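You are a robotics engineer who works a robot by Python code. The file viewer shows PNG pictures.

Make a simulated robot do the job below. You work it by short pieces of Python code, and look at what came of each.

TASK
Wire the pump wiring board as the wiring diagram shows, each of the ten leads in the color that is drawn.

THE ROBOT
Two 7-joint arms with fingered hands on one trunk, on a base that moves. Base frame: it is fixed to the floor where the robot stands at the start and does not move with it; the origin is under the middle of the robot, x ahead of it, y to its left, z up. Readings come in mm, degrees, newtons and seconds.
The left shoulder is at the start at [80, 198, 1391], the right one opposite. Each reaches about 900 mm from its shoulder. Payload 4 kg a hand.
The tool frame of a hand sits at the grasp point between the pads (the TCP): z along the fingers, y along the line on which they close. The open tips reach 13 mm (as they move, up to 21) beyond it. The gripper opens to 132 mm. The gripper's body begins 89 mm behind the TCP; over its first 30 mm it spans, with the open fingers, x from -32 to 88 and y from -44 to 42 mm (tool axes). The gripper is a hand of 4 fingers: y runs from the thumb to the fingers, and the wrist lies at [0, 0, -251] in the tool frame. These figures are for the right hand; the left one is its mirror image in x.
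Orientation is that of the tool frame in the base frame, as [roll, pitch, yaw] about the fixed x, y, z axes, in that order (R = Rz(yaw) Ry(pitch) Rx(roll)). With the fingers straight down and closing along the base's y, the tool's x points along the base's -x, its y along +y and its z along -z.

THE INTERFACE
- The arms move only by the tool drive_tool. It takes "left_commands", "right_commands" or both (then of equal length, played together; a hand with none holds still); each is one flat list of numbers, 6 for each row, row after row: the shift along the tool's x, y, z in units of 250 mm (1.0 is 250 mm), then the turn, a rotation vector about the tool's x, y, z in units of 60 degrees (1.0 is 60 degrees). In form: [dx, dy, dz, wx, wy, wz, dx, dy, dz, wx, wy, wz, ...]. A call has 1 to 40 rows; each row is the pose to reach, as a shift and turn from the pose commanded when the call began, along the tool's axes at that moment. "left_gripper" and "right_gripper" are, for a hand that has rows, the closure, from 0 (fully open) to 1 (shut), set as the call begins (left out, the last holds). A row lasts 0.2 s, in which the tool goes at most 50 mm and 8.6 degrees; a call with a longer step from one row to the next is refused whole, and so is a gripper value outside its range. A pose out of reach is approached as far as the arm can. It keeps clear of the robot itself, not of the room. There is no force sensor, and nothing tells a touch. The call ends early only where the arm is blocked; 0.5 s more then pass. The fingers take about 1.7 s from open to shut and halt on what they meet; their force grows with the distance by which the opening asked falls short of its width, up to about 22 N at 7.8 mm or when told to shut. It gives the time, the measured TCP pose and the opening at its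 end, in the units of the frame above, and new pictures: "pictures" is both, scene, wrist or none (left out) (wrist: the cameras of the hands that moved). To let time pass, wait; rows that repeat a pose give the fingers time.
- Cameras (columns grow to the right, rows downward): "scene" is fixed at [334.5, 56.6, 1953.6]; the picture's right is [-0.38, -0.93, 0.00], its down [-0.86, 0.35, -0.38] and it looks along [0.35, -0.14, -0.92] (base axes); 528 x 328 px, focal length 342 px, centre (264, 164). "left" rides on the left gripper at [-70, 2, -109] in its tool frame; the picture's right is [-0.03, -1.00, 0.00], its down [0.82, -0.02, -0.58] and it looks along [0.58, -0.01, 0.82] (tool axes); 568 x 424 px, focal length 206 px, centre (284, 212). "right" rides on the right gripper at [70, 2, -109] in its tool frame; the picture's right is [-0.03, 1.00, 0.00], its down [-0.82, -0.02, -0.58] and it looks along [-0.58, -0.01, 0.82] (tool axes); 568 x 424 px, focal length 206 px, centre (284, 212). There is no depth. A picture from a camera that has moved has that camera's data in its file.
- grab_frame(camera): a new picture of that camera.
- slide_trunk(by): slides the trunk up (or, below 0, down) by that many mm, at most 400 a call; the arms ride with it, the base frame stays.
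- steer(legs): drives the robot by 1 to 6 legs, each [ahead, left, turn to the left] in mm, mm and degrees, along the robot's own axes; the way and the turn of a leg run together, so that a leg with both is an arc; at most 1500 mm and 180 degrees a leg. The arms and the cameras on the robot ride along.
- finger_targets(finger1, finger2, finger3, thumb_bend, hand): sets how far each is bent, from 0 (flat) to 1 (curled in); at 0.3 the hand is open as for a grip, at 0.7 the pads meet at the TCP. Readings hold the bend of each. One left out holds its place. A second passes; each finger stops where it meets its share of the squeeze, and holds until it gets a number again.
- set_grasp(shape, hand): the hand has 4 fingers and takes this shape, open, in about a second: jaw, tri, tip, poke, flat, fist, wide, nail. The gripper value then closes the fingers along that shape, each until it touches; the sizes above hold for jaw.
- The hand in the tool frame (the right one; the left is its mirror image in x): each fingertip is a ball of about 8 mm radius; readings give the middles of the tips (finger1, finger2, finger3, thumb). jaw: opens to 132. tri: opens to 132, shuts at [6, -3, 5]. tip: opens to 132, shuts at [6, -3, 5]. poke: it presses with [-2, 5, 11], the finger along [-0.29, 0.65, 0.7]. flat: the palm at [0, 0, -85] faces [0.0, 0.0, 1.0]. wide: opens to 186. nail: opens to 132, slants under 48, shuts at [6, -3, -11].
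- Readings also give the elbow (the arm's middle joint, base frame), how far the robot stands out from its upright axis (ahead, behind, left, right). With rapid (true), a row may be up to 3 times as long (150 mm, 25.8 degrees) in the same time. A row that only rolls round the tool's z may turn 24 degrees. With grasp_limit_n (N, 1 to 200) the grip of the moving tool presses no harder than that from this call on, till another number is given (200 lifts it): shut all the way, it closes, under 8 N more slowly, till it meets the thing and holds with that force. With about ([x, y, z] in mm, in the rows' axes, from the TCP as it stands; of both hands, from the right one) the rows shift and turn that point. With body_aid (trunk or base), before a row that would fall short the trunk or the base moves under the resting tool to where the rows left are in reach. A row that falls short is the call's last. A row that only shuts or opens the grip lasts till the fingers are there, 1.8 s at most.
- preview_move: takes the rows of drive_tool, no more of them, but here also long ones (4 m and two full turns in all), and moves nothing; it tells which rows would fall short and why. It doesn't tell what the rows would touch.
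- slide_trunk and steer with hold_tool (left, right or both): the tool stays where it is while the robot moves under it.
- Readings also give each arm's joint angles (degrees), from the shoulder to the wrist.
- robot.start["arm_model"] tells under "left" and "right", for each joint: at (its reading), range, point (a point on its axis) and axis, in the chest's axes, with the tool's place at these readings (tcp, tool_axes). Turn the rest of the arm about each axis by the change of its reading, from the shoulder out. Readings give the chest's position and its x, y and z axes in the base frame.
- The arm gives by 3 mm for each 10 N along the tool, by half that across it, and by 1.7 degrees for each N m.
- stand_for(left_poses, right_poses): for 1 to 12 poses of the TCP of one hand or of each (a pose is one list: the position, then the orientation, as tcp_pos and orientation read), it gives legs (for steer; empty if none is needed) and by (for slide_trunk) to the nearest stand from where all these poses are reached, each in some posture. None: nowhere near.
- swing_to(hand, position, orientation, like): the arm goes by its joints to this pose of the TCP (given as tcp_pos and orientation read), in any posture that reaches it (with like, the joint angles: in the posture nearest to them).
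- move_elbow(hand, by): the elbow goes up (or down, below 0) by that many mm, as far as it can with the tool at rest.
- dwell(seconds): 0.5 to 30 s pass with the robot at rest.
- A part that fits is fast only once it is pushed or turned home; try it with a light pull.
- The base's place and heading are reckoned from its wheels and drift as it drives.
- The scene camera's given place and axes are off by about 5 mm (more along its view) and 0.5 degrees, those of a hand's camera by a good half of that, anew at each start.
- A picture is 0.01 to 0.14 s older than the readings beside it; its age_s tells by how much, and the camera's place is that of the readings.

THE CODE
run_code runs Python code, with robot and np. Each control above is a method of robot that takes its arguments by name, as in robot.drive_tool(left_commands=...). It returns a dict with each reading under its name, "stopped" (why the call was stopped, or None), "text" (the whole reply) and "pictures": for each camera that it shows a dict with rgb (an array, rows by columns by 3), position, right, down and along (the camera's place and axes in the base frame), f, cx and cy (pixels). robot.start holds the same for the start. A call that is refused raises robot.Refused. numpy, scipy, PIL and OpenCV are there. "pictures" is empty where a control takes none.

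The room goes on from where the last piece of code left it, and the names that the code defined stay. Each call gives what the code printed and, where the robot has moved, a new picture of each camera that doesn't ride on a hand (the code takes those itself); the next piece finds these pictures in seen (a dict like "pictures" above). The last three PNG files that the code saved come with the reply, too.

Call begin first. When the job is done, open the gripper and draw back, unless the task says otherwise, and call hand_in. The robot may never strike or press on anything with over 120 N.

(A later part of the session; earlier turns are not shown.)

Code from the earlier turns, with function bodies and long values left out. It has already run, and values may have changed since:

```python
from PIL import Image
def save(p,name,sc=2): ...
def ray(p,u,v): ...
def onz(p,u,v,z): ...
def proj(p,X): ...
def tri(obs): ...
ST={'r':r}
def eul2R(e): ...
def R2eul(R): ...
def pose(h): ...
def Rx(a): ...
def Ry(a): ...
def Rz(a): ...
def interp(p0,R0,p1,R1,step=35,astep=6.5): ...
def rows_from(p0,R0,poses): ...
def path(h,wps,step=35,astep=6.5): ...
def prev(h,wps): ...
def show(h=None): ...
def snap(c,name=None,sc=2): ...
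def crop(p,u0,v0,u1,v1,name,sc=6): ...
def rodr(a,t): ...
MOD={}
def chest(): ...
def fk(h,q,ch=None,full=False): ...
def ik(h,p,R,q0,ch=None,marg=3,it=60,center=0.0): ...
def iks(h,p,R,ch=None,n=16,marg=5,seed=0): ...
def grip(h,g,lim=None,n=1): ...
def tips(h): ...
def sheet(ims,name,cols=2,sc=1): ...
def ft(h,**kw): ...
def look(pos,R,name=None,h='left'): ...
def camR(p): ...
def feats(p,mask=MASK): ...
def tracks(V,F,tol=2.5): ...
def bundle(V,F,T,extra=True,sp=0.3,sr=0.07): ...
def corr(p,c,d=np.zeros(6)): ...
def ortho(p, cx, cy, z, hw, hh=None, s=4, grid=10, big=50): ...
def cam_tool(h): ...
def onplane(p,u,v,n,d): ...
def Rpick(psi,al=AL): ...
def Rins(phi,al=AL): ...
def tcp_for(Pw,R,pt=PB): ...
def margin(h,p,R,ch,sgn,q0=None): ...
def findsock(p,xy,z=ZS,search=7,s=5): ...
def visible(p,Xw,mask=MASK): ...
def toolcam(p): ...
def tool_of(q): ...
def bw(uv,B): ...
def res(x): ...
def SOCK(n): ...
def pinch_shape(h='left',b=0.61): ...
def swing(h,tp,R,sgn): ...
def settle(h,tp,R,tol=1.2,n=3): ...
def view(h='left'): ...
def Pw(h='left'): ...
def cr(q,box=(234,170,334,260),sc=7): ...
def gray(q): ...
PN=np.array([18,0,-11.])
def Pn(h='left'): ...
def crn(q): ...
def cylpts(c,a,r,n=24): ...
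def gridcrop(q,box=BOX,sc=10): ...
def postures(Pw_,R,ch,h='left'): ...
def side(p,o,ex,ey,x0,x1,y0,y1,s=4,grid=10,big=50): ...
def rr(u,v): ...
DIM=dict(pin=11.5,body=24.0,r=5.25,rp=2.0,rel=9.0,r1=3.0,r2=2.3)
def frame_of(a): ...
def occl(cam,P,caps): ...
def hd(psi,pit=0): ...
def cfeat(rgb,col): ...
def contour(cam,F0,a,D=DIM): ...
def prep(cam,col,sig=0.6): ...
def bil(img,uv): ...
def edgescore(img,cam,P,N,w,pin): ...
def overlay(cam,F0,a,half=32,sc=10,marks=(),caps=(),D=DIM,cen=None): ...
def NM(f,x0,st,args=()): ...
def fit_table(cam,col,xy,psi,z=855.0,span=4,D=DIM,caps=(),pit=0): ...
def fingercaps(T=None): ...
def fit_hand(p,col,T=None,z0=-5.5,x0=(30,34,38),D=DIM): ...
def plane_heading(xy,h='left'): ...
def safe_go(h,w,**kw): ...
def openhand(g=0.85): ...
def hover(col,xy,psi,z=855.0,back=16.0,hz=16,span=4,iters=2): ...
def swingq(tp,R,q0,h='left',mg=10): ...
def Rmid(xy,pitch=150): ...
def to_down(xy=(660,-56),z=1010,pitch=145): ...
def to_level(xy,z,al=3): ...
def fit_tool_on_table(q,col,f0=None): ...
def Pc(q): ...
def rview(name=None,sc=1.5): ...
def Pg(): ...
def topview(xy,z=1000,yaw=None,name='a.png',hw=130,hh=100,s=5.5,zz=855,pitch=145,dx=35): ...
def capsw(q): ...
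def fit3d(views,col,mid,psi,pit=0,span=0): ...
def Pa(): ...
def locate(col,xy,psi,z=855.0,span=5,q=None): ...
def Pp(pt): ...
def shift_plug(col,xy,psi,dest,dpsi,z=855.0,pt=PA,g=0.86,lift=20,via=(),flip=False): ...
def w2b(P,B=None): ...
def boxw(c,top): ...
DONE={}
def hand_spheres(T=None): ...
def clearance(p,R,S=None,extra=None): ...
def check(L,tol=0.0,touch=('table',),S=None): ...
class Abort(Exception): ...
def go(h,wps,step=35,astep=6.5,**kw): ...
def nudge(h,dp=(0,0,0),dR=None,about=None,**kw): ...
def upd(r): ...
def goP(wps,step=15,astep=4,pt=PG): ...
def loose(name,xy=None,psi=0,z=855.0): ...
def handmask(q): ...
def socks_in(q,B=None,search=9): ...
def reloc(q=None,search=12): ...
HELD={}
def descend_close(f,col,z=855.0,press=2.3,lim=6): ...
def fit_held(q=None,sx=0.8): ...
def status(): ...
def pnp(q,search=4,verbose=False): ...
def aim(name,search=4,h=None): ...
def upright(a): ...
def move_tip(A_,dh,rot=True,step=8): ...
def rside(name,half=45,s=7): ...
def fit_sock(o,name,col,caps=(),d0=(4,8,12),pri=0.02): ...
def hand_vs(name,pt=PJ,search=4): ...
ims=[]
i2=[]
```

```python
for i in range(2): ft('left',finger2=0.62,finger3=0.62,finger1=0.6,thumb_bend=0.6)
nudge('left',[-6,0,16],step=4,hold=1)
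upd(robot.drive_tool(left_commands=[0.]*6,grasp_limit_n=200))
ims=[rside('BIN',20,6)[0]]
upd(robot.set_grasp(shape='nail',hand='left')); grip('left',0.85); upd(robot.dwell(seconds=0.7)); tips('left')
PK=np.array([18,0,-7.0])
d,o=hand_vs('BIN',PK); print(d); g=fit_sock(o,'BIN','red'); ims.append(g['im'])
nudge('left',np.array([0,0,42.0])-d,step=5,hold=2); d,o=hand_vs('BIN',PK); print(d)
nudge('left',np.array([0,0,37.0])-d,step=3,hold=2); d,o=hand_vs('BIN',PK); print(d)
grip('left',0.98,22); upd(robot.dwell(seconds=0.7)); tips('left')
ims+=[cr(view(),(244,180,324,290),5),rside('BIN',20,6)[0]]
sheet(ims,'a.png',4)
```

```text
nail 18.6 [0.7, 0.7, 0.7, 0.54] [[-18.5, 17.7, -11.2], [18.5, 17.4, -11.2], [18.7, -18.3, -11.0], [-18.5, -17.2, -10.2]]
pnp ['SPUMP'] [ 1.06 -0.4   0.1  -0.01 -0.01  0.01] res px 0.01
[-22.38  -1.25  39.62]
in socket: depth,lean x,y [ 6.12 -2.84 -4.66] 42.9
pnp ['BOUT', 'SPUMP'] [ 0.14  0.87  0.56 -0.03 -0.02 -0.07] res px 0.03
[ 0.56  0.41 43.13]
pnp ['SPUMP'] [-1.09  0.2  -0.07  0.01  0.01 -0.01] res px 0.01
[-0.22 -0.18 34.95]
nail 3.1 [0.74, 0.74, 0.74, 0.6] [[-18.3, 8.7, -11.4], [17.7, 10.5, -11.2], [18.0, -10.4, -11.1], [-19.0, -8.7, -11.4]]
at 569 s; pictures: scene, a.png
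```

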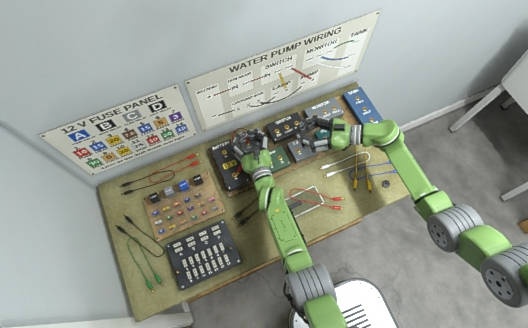

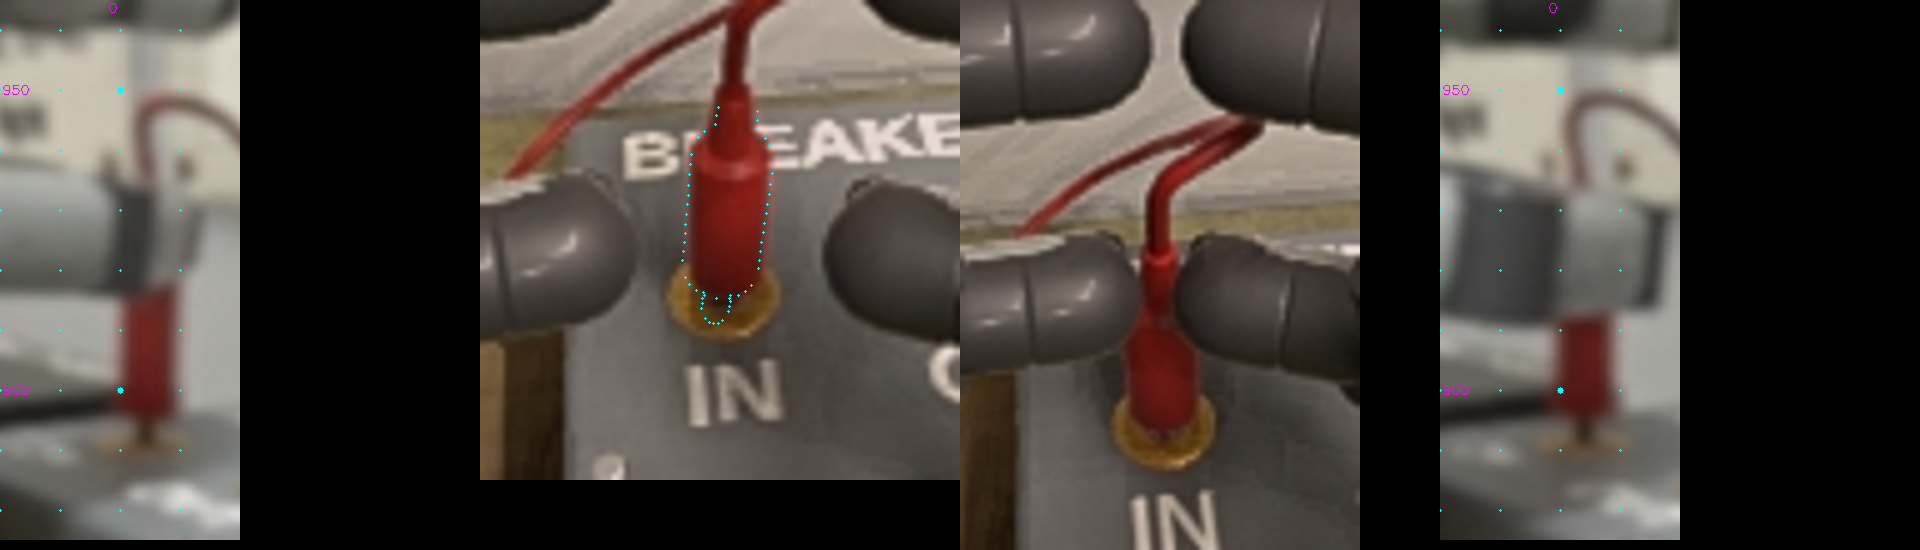

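```python
names=['upd','pose','show','tips','grip','ft','go','nudge','safe_go','goP','settle','prev','swingq','swing','to_down','to_level','Rmid','plane_heading','Rpick','Rins','tcp_for','view','snap','rview','rside','ortho','side','crop','cr','crn','gridcrop','sheet','save','tri','proj','onz','onplane','tool_of','toolcam','findsock','pnp','reloc','hand_vs','fit_table','fit3d','fit_hand','fit_held','fit_sock','locate','overlay','status','hover','descend_close','openhand','shift_plug','topview','aim','move_tip','upright','clearance','loose','SOCK']
im,q=rside('BIN'); ql=view()
sheet([im,np.asarray(ql['rgb']),cr(ql,(224,160,344,280),5),rview()[1]],'a.png')
```

```text
at 569 s; pictures: a.png
```

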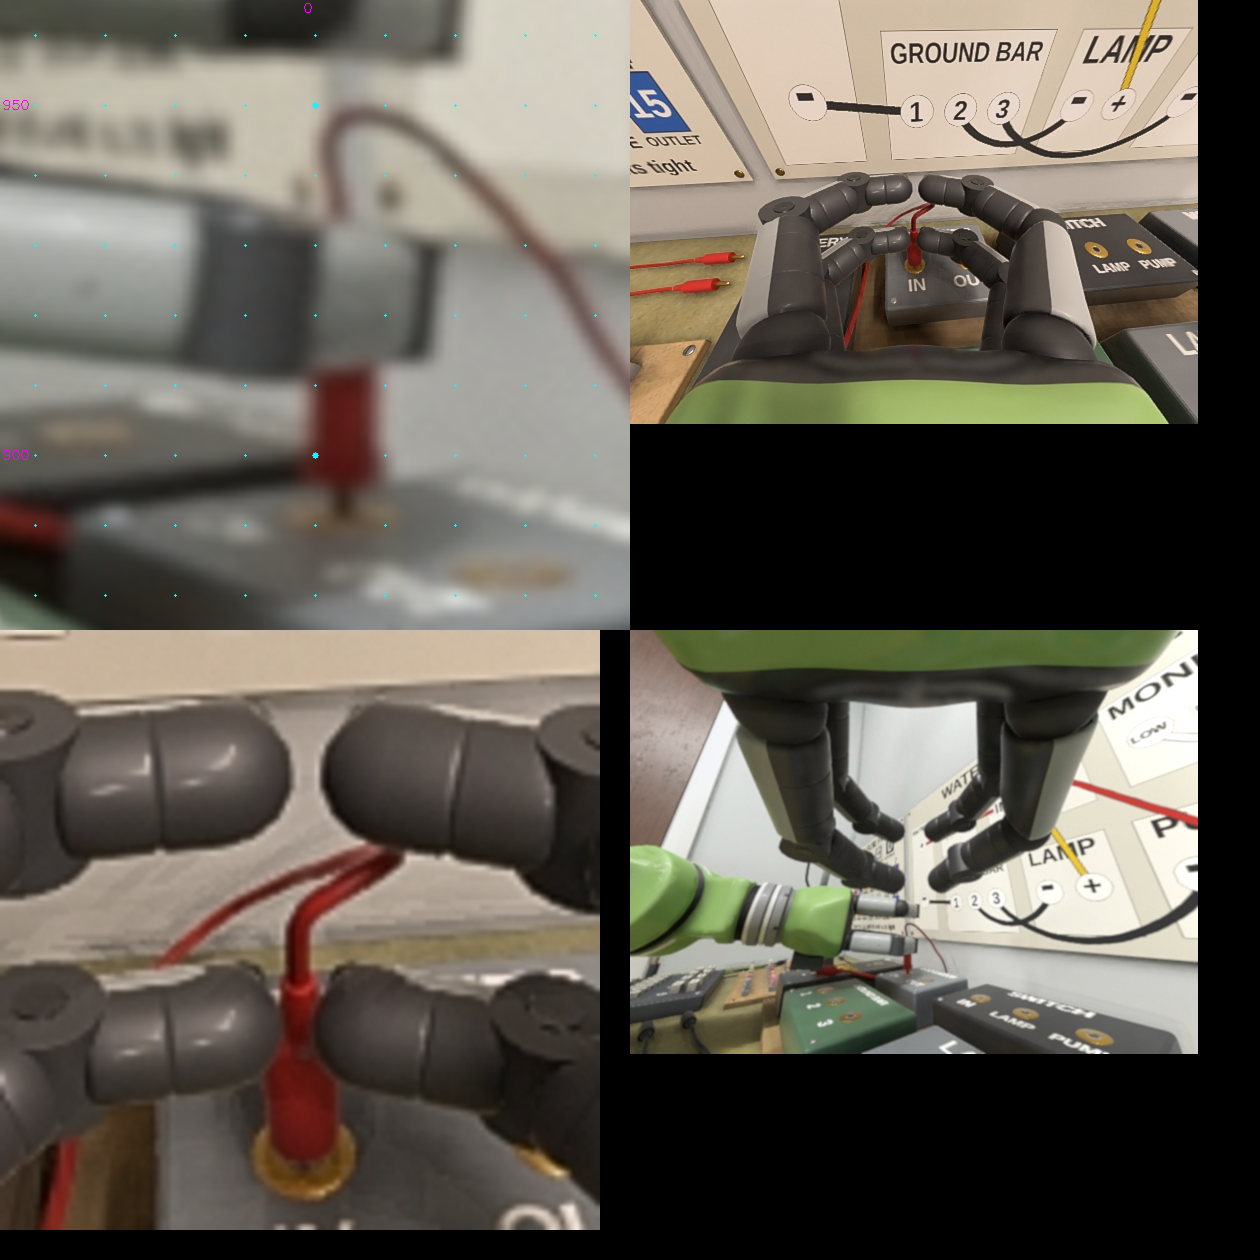

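```python
ims=[]
S=SOCK('BIN')
print('start',Pp(PK)-S)
for k in range(4):
    nudge('left',[0,0,-2.5],step=3,hold=2)
    print(k,(Pp(PK)-S).round(1),ST['r']['left_orientation'],ST['r']['left_fingertips'][1:3])
    im,q=rside('BIN',25,7); ims.append(im[200:])
    ims.append(cr(view(),(254,225,314,285),7))
sheet(ims,'a.png',cols=4)
```

```text
start [-0.42  0.87 35.57]
0 [ 0.8  0.3 36.1] [163.2, 82.9, 160.8] [[17.7, 10.5, -11.2], [18.0, -10.4, -11.1]]
1 [ 1.9 -0.2 35.5] [163.2, 83.3, 160.7] [[17.7, 10.5, -11.2], [17.5, -9.2, -10.9]]
2 [ 2.1 -0.2 35.3] [163.0, 83.3, 160.7] [[17.9, 8.5, -10.5], [17.5, -9.2, -10.9]]
3 [ 2.4 -2.  35.2] [163.0, 83.6, 160.7] [[17.9, 8.5, -10.5], [17.5, -9.2, -10.9]]
at 572 s; pictures: scene, a.png
```

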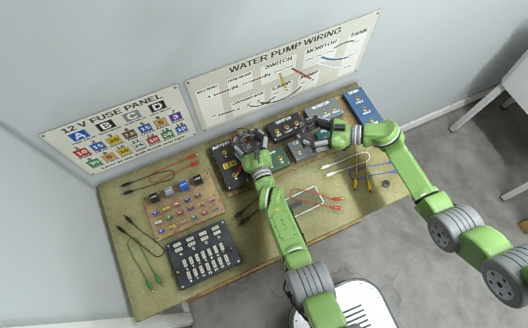

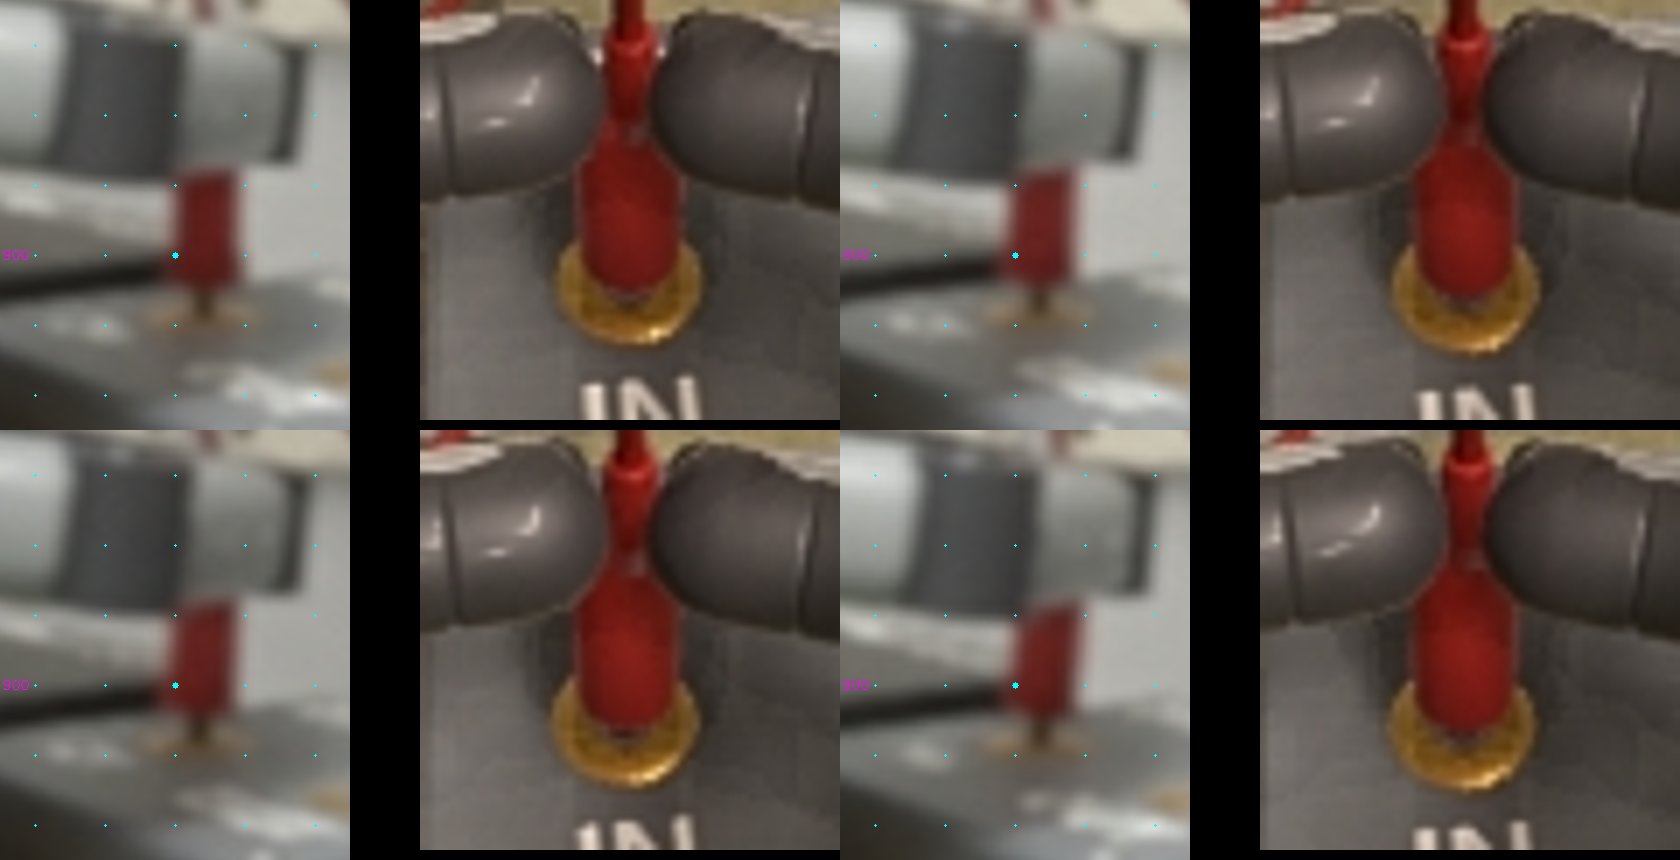

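```python
ims=[]
for k,dp in enumerate([(-2,1.5,0),(-1.5,1,0),(-1.5,0,0),(-1.5,0,0)]):
    nudge('left',dp,step=3,hold=2)
    print(k,(Pp(PK)-S).round(1),ST['r']['left_orientation'],ST['r']['left_fingertips'][1:3])
    im,q=rside('BIN',25,7); ims.append(im[200:])
    ims.append(cr(view(),(254,225,314,285),7))
sheet(ims,'a.png',cols=4)
```

```text
0 [ 0.9 -0.5 33.9] [163.4, 83.7, 161.0] [[17.9, 8.5, -10.5], [18.1, -10.0, -10.6]]
1 [-1.1  2.  33.2] [163.8, 83.4, 161.4] [[17.9, 8.5, -10.5], [18.1, -10.0, -10.6]]
2 [-3.3  0.6 32.3] [163.6, 83.4, 161.2] [[17.9, 8.5, -10.5], [17.6, -10.1, -11.0]]
3 [-3.3  1.2 31.4] [163.4, 83.4, 161.0] [[17.9, 8.5, -10.5], [17.6, -10.1, -11.0]]
at 575 s; pictures: scene, a.png
```

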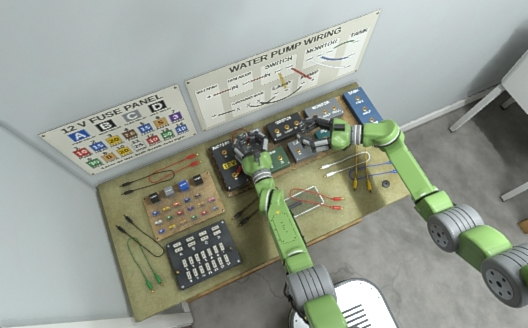

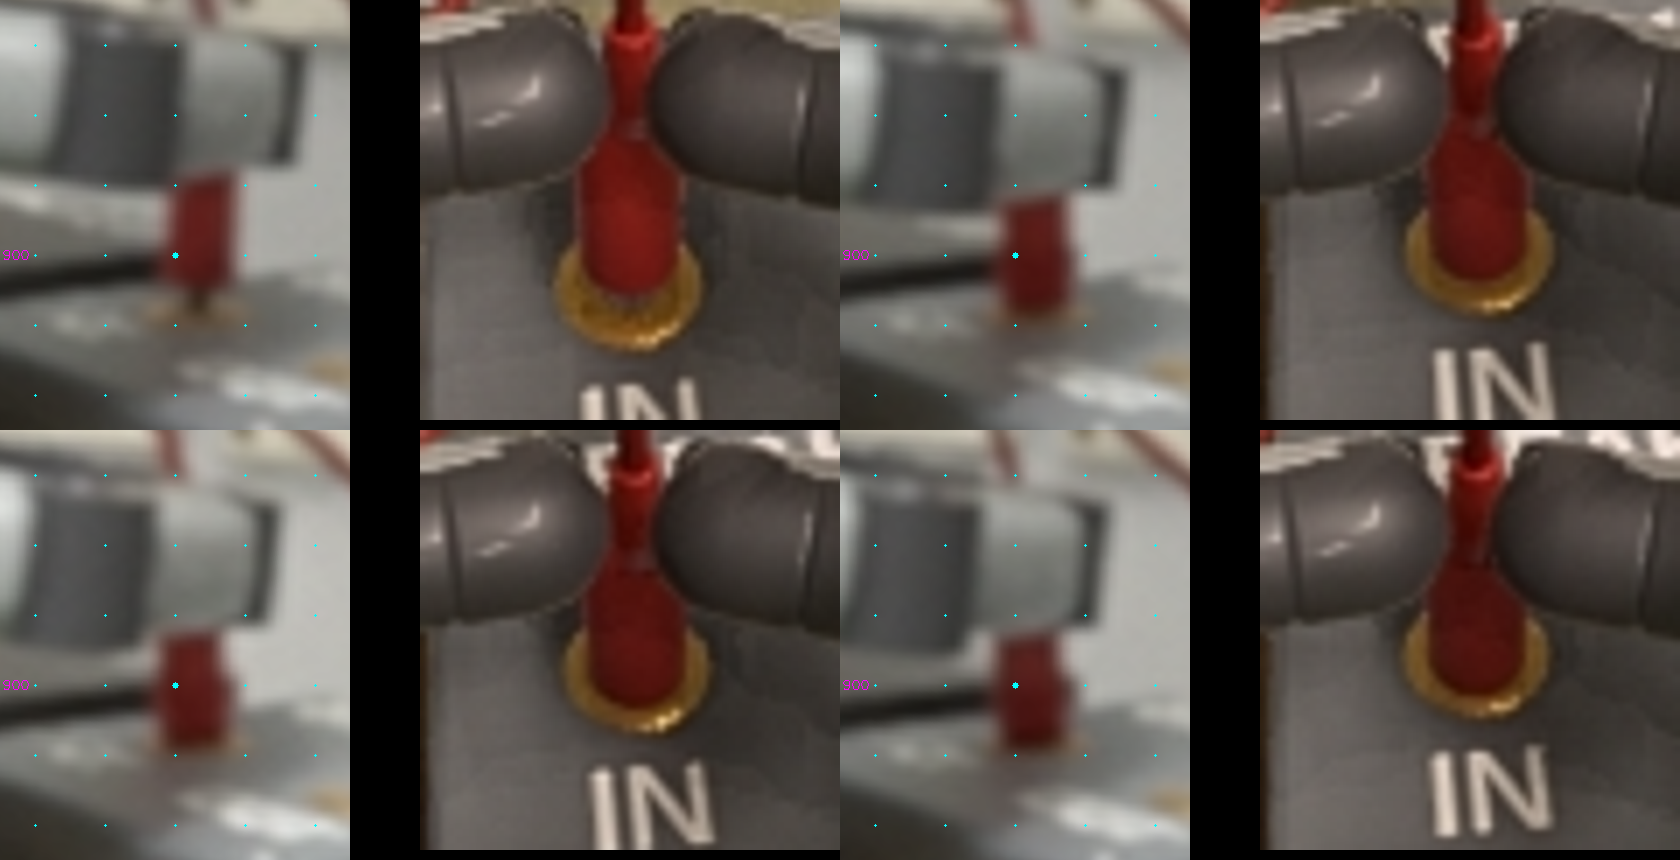

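```python
nudge('left',(2,0,0),step=3,hold=2); print((Pp(PK)-S).round(1))
ims=[]
for k in range(3):
    nudge('left',(0.7,0,2),step=3,hold=2); print(k,(Pp(PK)-S).round(1),ST['r']['left_orientation'])
im,q=rside('BIN',25,7); ims.append(im[200:]); ims.append(cr(view(),(254,225,314,285),7))
grip('left',0.85,200); upd(robot.dwell(seconds=0.5)); print((Pp(PK)-S).round(1)); tips('left')
im,q=rside('BIN',25,7); ims.append(im[200:]); ql=view(); ims.append(cr(ql,(254,225,314,285),7))
sheet(ims,'a.png',cols=4); save(ql,'b.png')
```

```text
[-3.1  1.8 30.9]
0 [-3.4  2.2 30.8] [163.7, 83.1, 161.3]
1 [-3.1  2.3 30.9] [163.7, 83.2, 161.4]
2 [-1.9  2.6 30. ] [163.5, 82.8, 161.0]
[-2.   2.8 30.2]
nail 20.3 [0.7, 0.7, 0.7, 0.54] [[-18.8, 17.9, -11.0], [18.7, 17.8, -9.3], [18.1, -17.7, -10.3], [-18.4, -17.8, -10.9]]
at 579 s; pictures: scene, a.png, b.png
```

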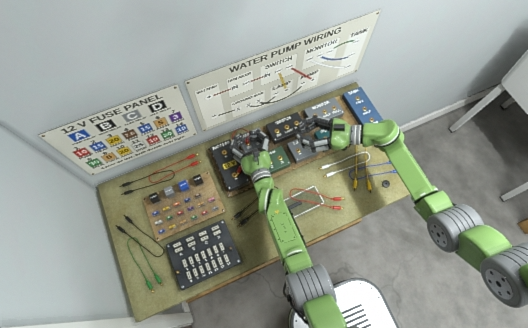

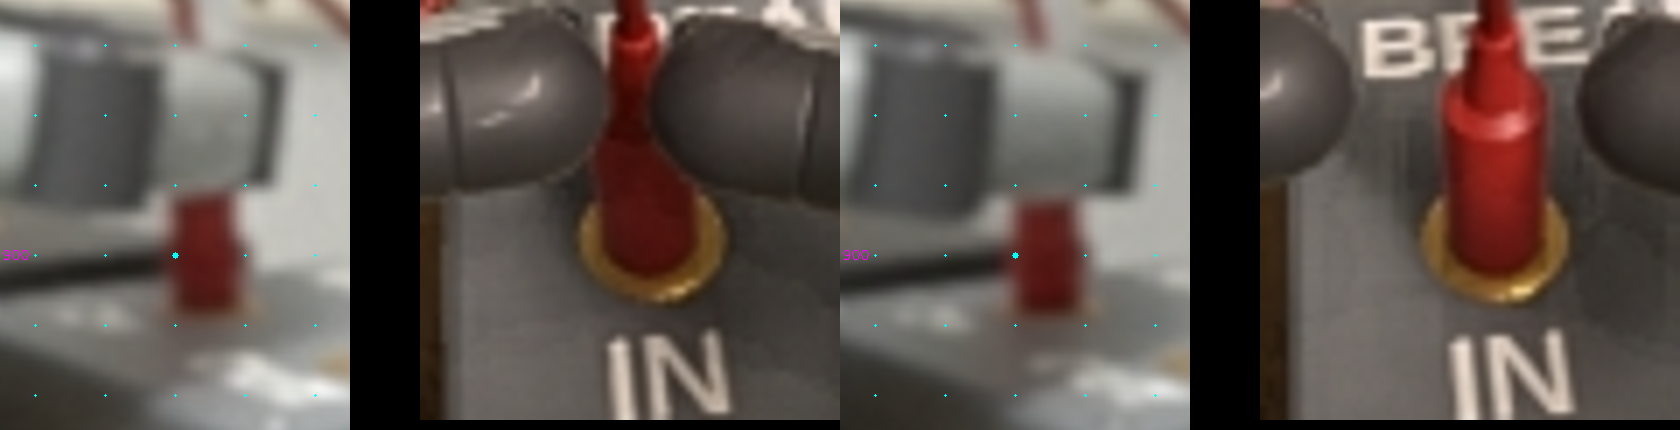

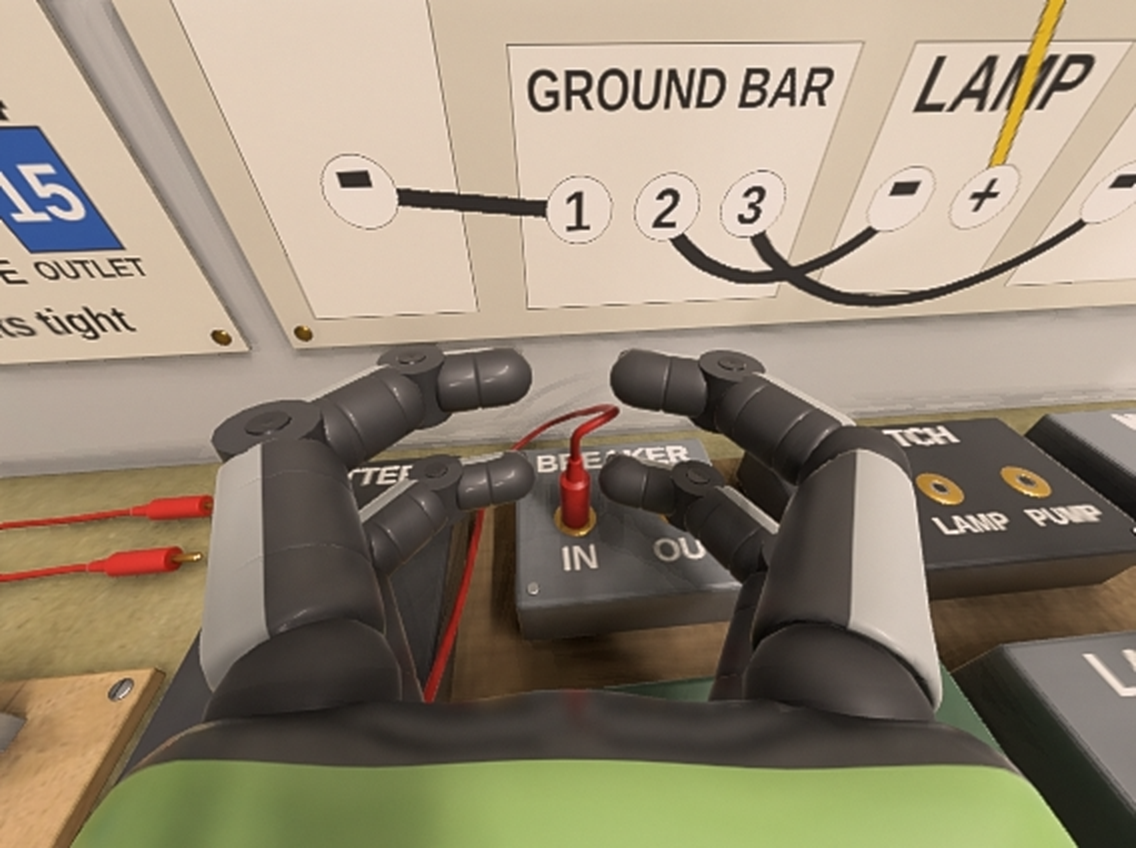

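```python
DONE['BIN']='red'; HELD.clear()
p,R=pose('left')
nudge('left',[-25,0,6],step=8); nudge('left',[-30,0,50],step=15)
q1=view()
print(to_down((720,0),1010))
q=view(); save(q,'b.png')
Image.fromarray(ortho(q,780,0,895,110,100,5)).save('a.png'); show()
```

```text
swing [  4.   0.  44.  70.  29. -95. 119.] -> [3.6, -12.5, 77.5, 39.4, 23.5, -82.2, 113.7]
True
left [738.2, 0.7, 1015.4] [-179.9, 34.8, -176.6] gap 20.3 J [3.6, -12.5, 77.5, 39.4, 23.5, -82.2, 113.7] elb [288.8, -25.8, 1183.9]
right [762.2, -223.4, 992.6] [179.7, 75.5, -121.0] gap 11.9 J [0.2, 16.0, 21.0, 49.6, -124.1, 70.4, -15.0] elb [331.1, -428.3, 1110.7]
at 585 s; pictures: scene, b.png, a.png
```

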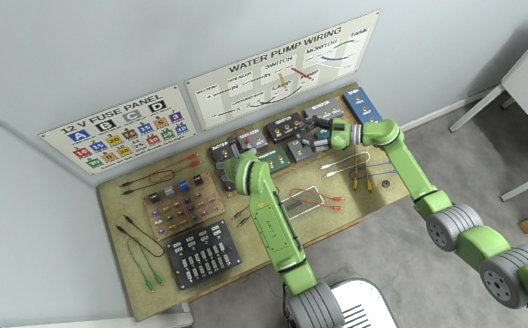

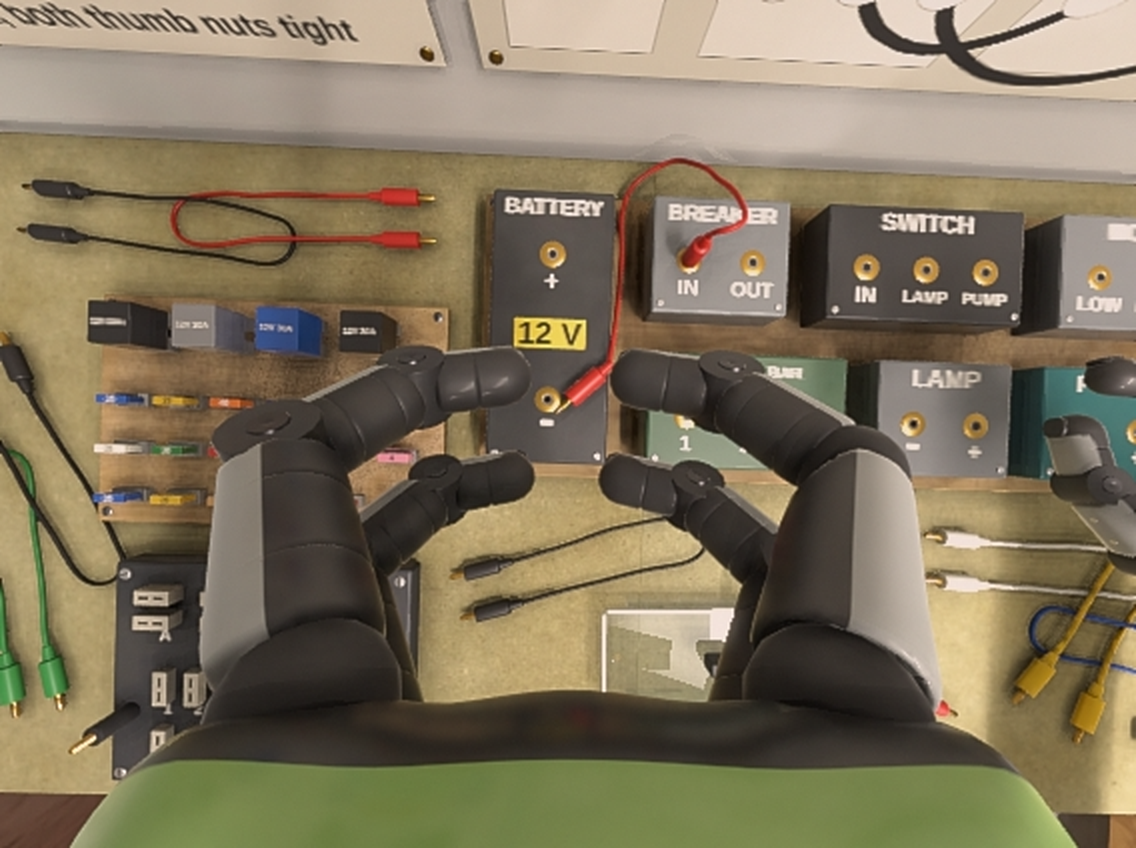

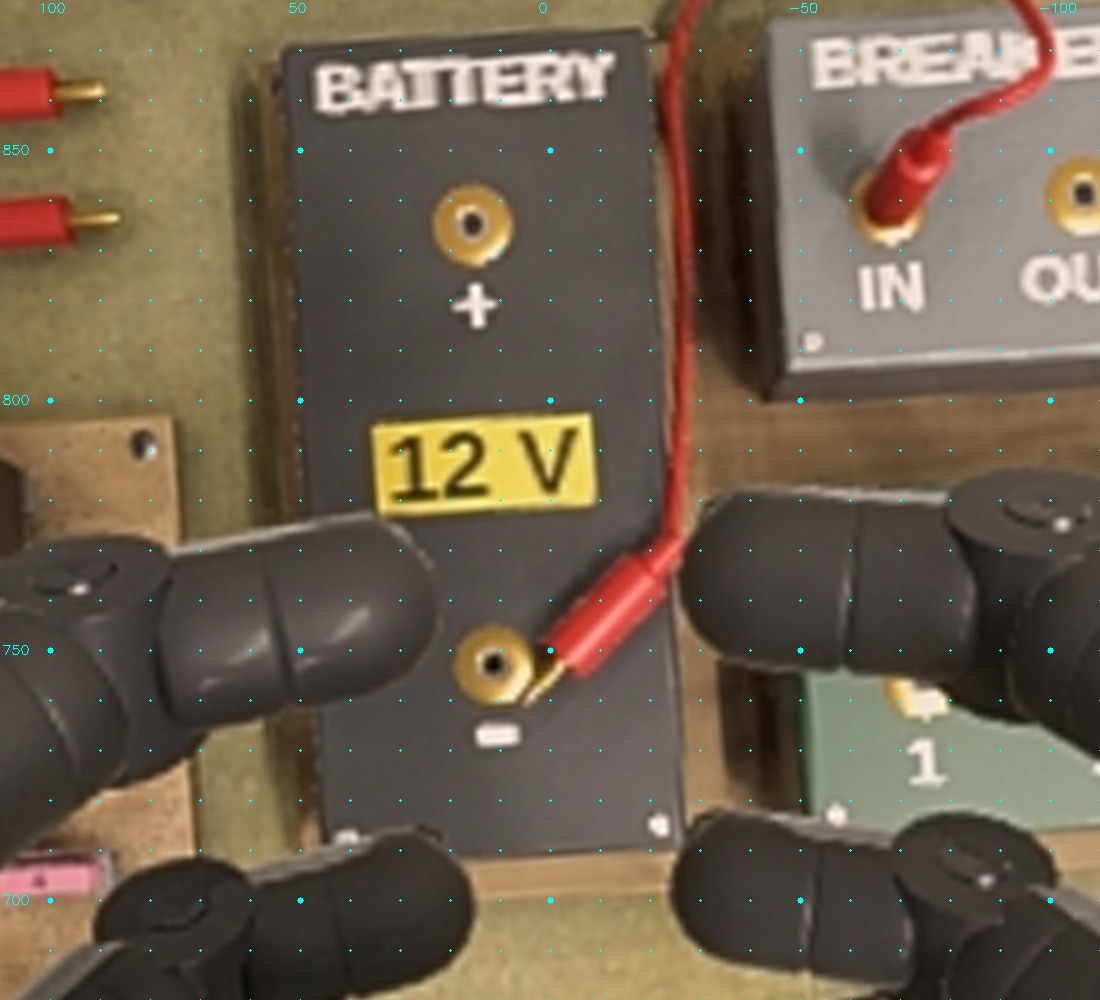

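```python
def fit_hand(p,col,T=None,z0=-5.5,xr=(26,44),D=DIM):
    cam=toolcam(p); img=prep(cam,col); caps=fingercaps(T)
    def par(x):
        a=np.array([1,np.tan(np.radians(x[3])),np.tan(np.radians(x[2]))]); a/=np.linalg.norm(a); return np.array([18,x[1],x[4]])+a*(x[0]-18),a
    def f(x,vis):
        P,N,w,pn=contour(cam,*par(x),D); return -edgescore(img,cam,P,N,w*vis+1e-6,pn)+0.02*x[2]**2+0.02*x[3]**2+1.0*(x[4]-z0)**2
    def visof(x): return occl(cam,contour(cam,*par(x),D)[0],caps)
    g=sorted((f([xx,yy,0,0,z0],visof([xx,yy,0,0,z0])),xx,yy) for xx in np.arange(xr[0],xr[1],1.0) for yy in np.arange(-3,3.1,1.0))
    x=np.array([g[0][1],g[0][2],0,0,z0])
    for k in range(2): s=NM(f,x,[.8,.6,3,2,.5],(visof(x),)); x=s.x
    F_,a=par(x); return dict(F=F_,a=a,tip=F_+a*D['pin'],x=x,score=round(float(-s.fun),1),cam=cam,caps=caps)
f=locate('red',(757,-12),135,895.5,q=q)
openhand(0.86)
f=hover('red',f['mid'][:2],f['psi'],z=895.5,back=31.0)
show('left'); sheet([f['im'],f['q']['rgb']],'a.png')
```

```text
loc [756.66 -10.78 895.5 ] 136.8 40.2
NOT REACHABLE left hand would fall short: row 3 (row 3: the arm is stretched; short by 5.0 mm and 3.0 degrees; the last pose is in reach with the trunk moved by -50.0 mm; with body_aid the robot looks for a place from which the rows are in reach)
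left fingertips at the last pose, as now bent (base frame): [[809.0, -35.0, 937.0], [782.0, -11.0, 937.0], [759.0, -36.0, 937.0], [786.0, -61.0, 937.0]]
left [738.2, 0.7, 1015.2] [-179.9, 34.8, -176.6] gap 19.2 J [3.6, -12.5, 77.5, 39.4, 23.5, -82.2, 113.7] elb [288.8, -25.8, 1183.9]
Traceback (most recent call last):
  File "code100", line 15, in <module>
    show('left'); sheet([f['im'],f['q']['rgb']],'a.png')
                         ~^^^^^^
TypeError: 'NoneType' object is not subscriptable
at 586 s; pictures: scene
```

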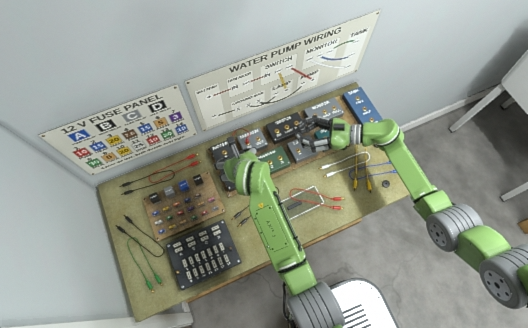

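```python
print(MOD['left'].get('rng', MOD['left'].keys()))
c,C=chest()
R=Rpick(136.8,0); tp=tcp_for([770,-23,897],R,PN); tp2=tp+[0,0,45]
Rl=Rmid(SOCK('BAT+')[:2],93); tl=tcp_for(SOCK('BAT+')+[0,0,31],Rl,PK)
for dz in(0,-40,-80,-120,-160,-200):
    ch=(c+[0,0,dz],C)
    print(dz,margin('left',tp,R,ch,-1),margin('left',tp2,R,ch,-1),margin('left',tl,Rl,ch,1),margin('left',tl,Rl,ch,-1))
```

```text
[[-107.  107.]
 [ -66.  124.]
 [ -26.   95.]
 [   2.  147.]
 [-164.  164.]
 [-164.  164.]
 [-172.  172.]]
0 (0, None) (0, None) (30, [5, 21, 4, 46, -5, 19, 85]) (0, None)
-40 (0, None) (22, [0, 67, -4, 24, 33, -105, 80]) (30, [5, 17, 4, 59, -1, 8, 87]) (0, None)
-80 (15, [0, 69, -3, 17, 31, -100, 78]) (22, [0, 61, 9, 24, 38, -115, 85]) (22, [5, 10, 15, 62, 142, 0, -52]) (30, [5, 11, 14, 63, 0, -1, 90])
-120 (22, [0, 61, 8, 24, 37, -114, 84]) (30, [0, 62, 8, 32, 45, -126, 92]) (30, [5, -4, 49, 42, 130, 0, -40]) (30, [5, 8, 19, 68, 2, -9, 92])
-160 (30, [0, 62, 7, 32, 44, -125, 91]) (30, [0, 63, 11, 32, 50, -134, 97]) (22, [5, -10, 69, 28, 142, 0, -52]) (30, [5, 6, 23, 73, 4, -17, 94])
-200 (30, [0, 62, 11, 32, 49, -133, 96]) (22, [0, 64, 19, 24, 52, -137, 99]) (10, [5, -13, 85, 15, 154, 0, -64]) (30, [5, 5, 27, 76, 6, -24, 96])
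at 586 s; pictures: none, as the robot has not moved
```

```python
upd(robot.slide_trunk(by=-90,hold_tool='both')); show(); print(ST['r']['chest position'])
f=hover('red',(756.7,-10.8),136.8,z=895.5,back=31.0)
show('left'); sheet([f['im'],f['q']['rgb']],'a.png')
```

```text
left [737.7, 1.0, 1015.3] [-179.9, 34.8, -176.6] gap 19.2 J [3.6, -9.7, 84.4, 40.3, 29.0, -96.0, 119.2] elb [299.3, -26.3, 1124.5]
right [762.0, -223.8, 992.4] [179.6, 75.5, -121.0] gap 11.9 J [0.3, 13.5, 25.3, 63.1, -133.8, 76.5, -0.7] elb [328.8, -429.8, 1027.1]
[79.5, -229.2, 1301.5]
fit [758.41 -10.23 895.5 ] 135.8 score 34.6 err [-0.23  1.46] -1.2
fit [757.41 -10.13 895.5 ] 136.7 score 35.2 err [ 0.98 -0.12] 1.2
left [783.1, -35.9, 903.5] [179.9, 0.3, 135.5] gap 19.2 J [0.1, 58.5, 16.6, 16.0, 35.9, -110.4, 81.4] elb [471.7, -33.3, 1187.4]
at 595 s; pictures: scene, a.png
```

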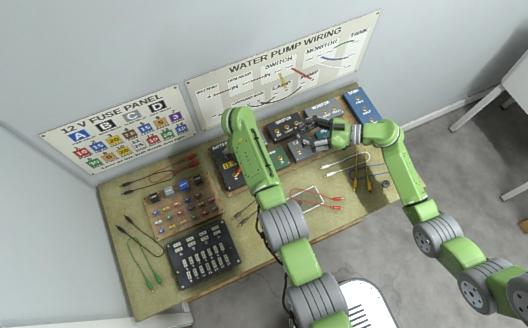

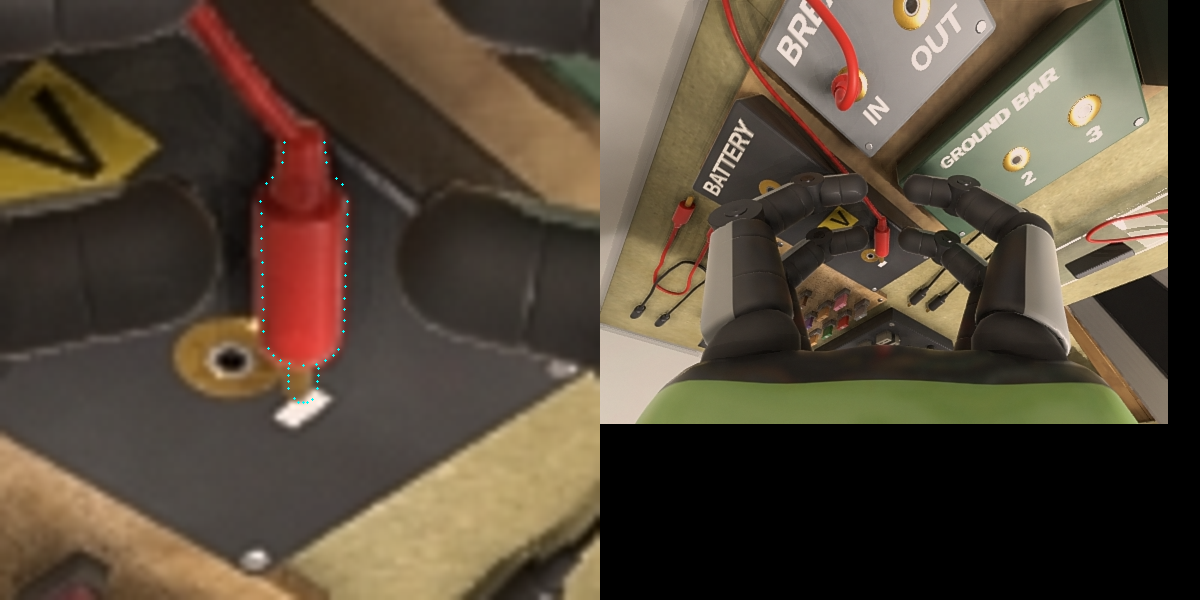

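```python
ST['touch']=('table','bat')
z=895.3; e=f['err']
nudge('left',[e[0],e[1],z+7-Pn()[2]],None,PN,step=5,hold=1)
nudge('left',[0,0,z+3-1.5-Pn()[2]],step=3,hold=2); print('down',Pn())
q0=view(); h0=fit_hand(q0,'red',z0=-8.2,xr=(40,56)); print(h0['x'],h0['score'])
im0=overlay(h0['cam'],h0['F'],h0['a'],42,7,caps=h0['caps'],cen=np.array([22,0,-6.]))
sheet([im0,rview()[1]],'a.png')
```

```text
down [771.29 -23.67 897.31]
[50.09 -0.47 -1.89 -0.34 -8.24] 35.3
at 597 s; pictures: scene, a.png
```

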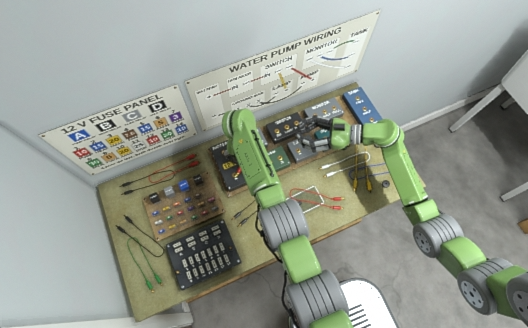

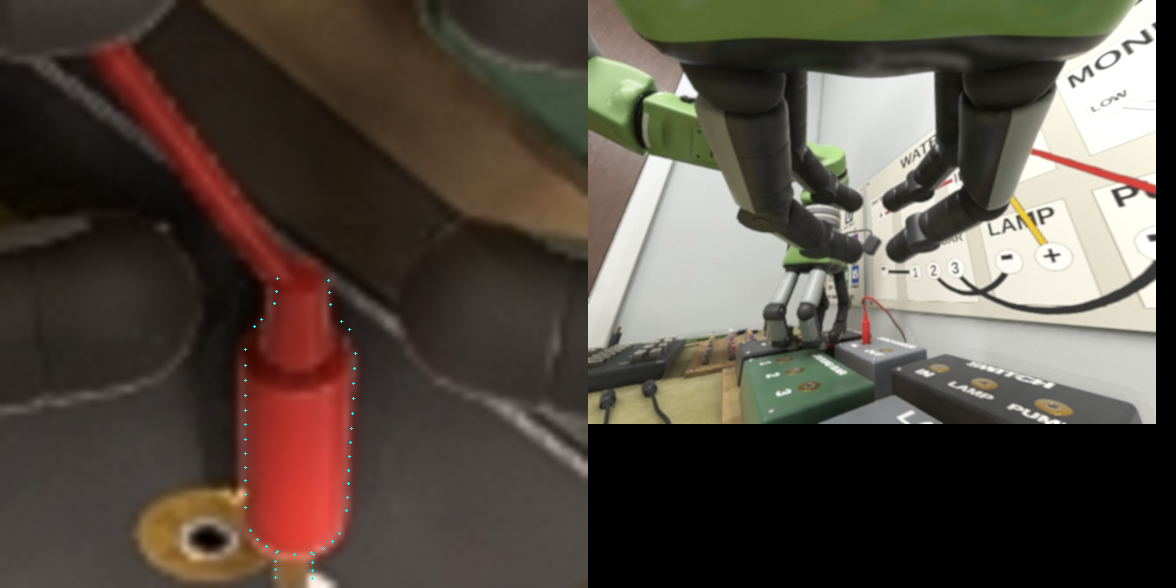

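```python
nudge('left',hd(136)*1.2,step=3,hold=1)
grip('left',0.995,6); upd(robot.dwell(seconds=0.6)); tips('left')
B0=(234,185,334,290)
ims=[cr(view(),B0,5)]
nudge('left',[0,0,12],step=4,hold=1); ims.append(cr(view(),B0,5)); tips('left')
grip('left',0.995,14); upd(robot.dwell(seconds=0.5)); tips('left'); ims.append(cr(view(),B0,5))
qr=view('right'); Pc=Pn(); d=Pc-qr['position']; d[2]=0; d/=np.linalg.norm(d)
ims.append(side(qr,[Pc[0],Pc[1],0],[d[1],-d[0],0],[0,0,1],-50,50,875,965,5))
sheet(ims,'a.png',cols=2)
```

```text
nail 0.0 [0.75, 0.77, 0.72, 0.83] [[-18.2, 5.2, -8.5], [18.2, 3.9, -11.9], [17.6, -13.2, -11.3], [-18.3, -6.7, -10.5]]
nail 0.0 [0.75, 0.77, 0.72, 0.83] [[-18.2, 5.2, -8.5], [18.2, 3.9, -11.9], [17.6, -13.2, -11.3], [-18.3, -6.7, -10.5]]
nail 0.0 [0.76, 0.77, 0.73, 0.84] [[-18.6, 4.8, -8.7], [18.0, 3.0, -12.5], [17.9, -12.2, -10.9], [-18.3, -6.7, -10.5]]
at 602 s; pictures: scene, a.png
```

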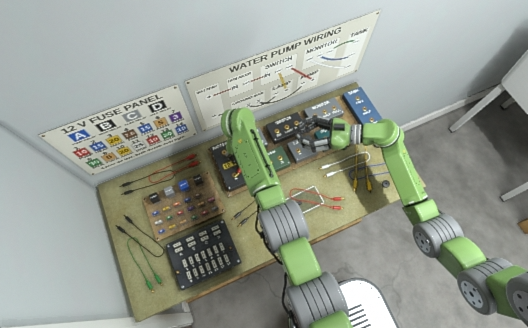

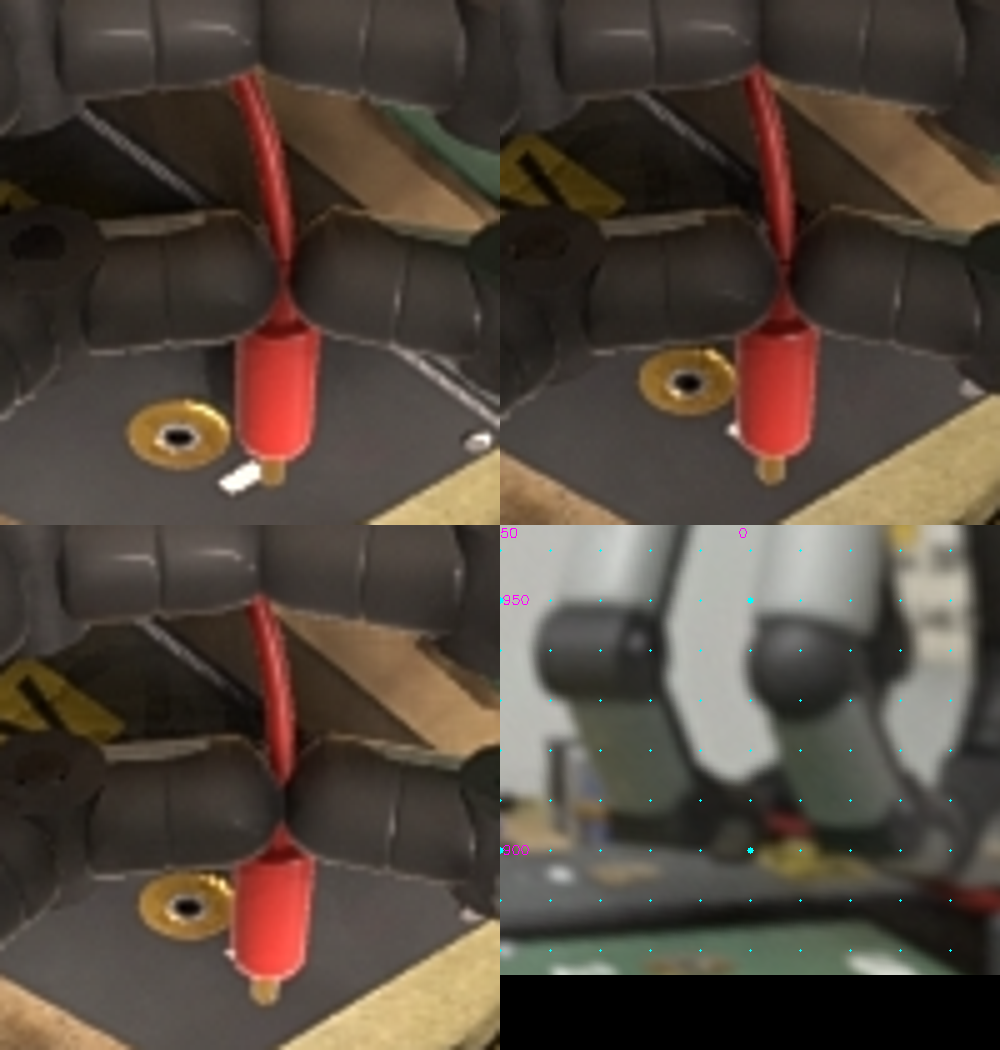

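```python
def fit_held(q=None,sx=0.8,tl=(-24,-16,-8,0,8,16)):
    q=q or view(); cam=toolcam(q); img=prep(cam,HELD['col']); caps=fingercaps()
    T=np.array(ST['r']['left_fingertips']); yc=(T[1,1]+T[2,1])/2
    def par(x):
        a=np.array([1,np.tan(np.radians(x[3])),np.tan(np.radians(x[2]))]); a/=np.linalg.norm(a); return np.array([18,x[1],x[4]])+a*(x[0]-18),a
    def f(x,vis):
        P,N,w,pn=contour(cam,*par(x)); return -edgescore(img,cam,P,N,w*vis+1e-6,pn)+0.002*x[2]**2+0.005*x[3]**2+0.05*(x[4]+5.5)**2+0.5*((x[0]-HELD['x0'])/sx)**2
    def visof(x): return occl(cam,contour(cam,*par(x))[0],caps)
    g=sorted((f(x,visof(x)),x) for x in [(HELD['x0'],yc+yy,tt,yw,zz) for yy in(-2,-1,0,1,2) for tt in tl for yw in (-5,0,5) for zz in np.arange(-9,0.1,1.5)])
    best=None
    for c in g[:3]:
        x=np.array(c[1],float)
        for k in range(2): s=NM(f,x,[.5,.6,3,2,.7],(visof(x),)); x=s.x
        if best is None or s.fun<best.fun: best=s
    x=best.x; F_,a=par(x); o=dict(F=F_,a=a,tip=F_+a*DIM['pin'],x=x,score=round(float(-best.fun),1),cam=cam,caps=caps,q=q)
    o['im']=overlay(cam,F_,a,42,6,caps=caps,cen=np.array([22,0,-6.])); print('held: front,y,tilt,yaw,z',x,'tip',o['tip'],o['score']); HELD['fit']=o; return o
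HELD.clear(); HELD.update(col='red',x0=49.3)
nudge('left',[0,0,30],step=8,hold=1); tips('left')
o=fit_held(sx=1.5)
qr=view('right'); Pc=Pn(); d=Pc-qr['position']; d[2]=0; d/=np.linalg.norm(d)
sheet([o['im'],side(qr,[Pc[0],Pc[1],0],[d[1],-d[0],0],[0,0,1],-50,50,885,985,5),o['q']['rgb']],'a.png',cols=2)
```

```text
nail 0.0 [0.76, 0.77, 0.73, 0.84] [[-18.6, 4.8, -8.7], [18.0, 3.0, -12.5], [17.9, -12.2, -10.9], [-18.3, -6.7, -10.5]]
held: front,y,tilt,yaw,z [50.24 -4.62 -1.52  1.51 -7.83] tip [62.21 -3.45 -9.  ] 37.4
at 604 s; pictures: scene, a.png
```

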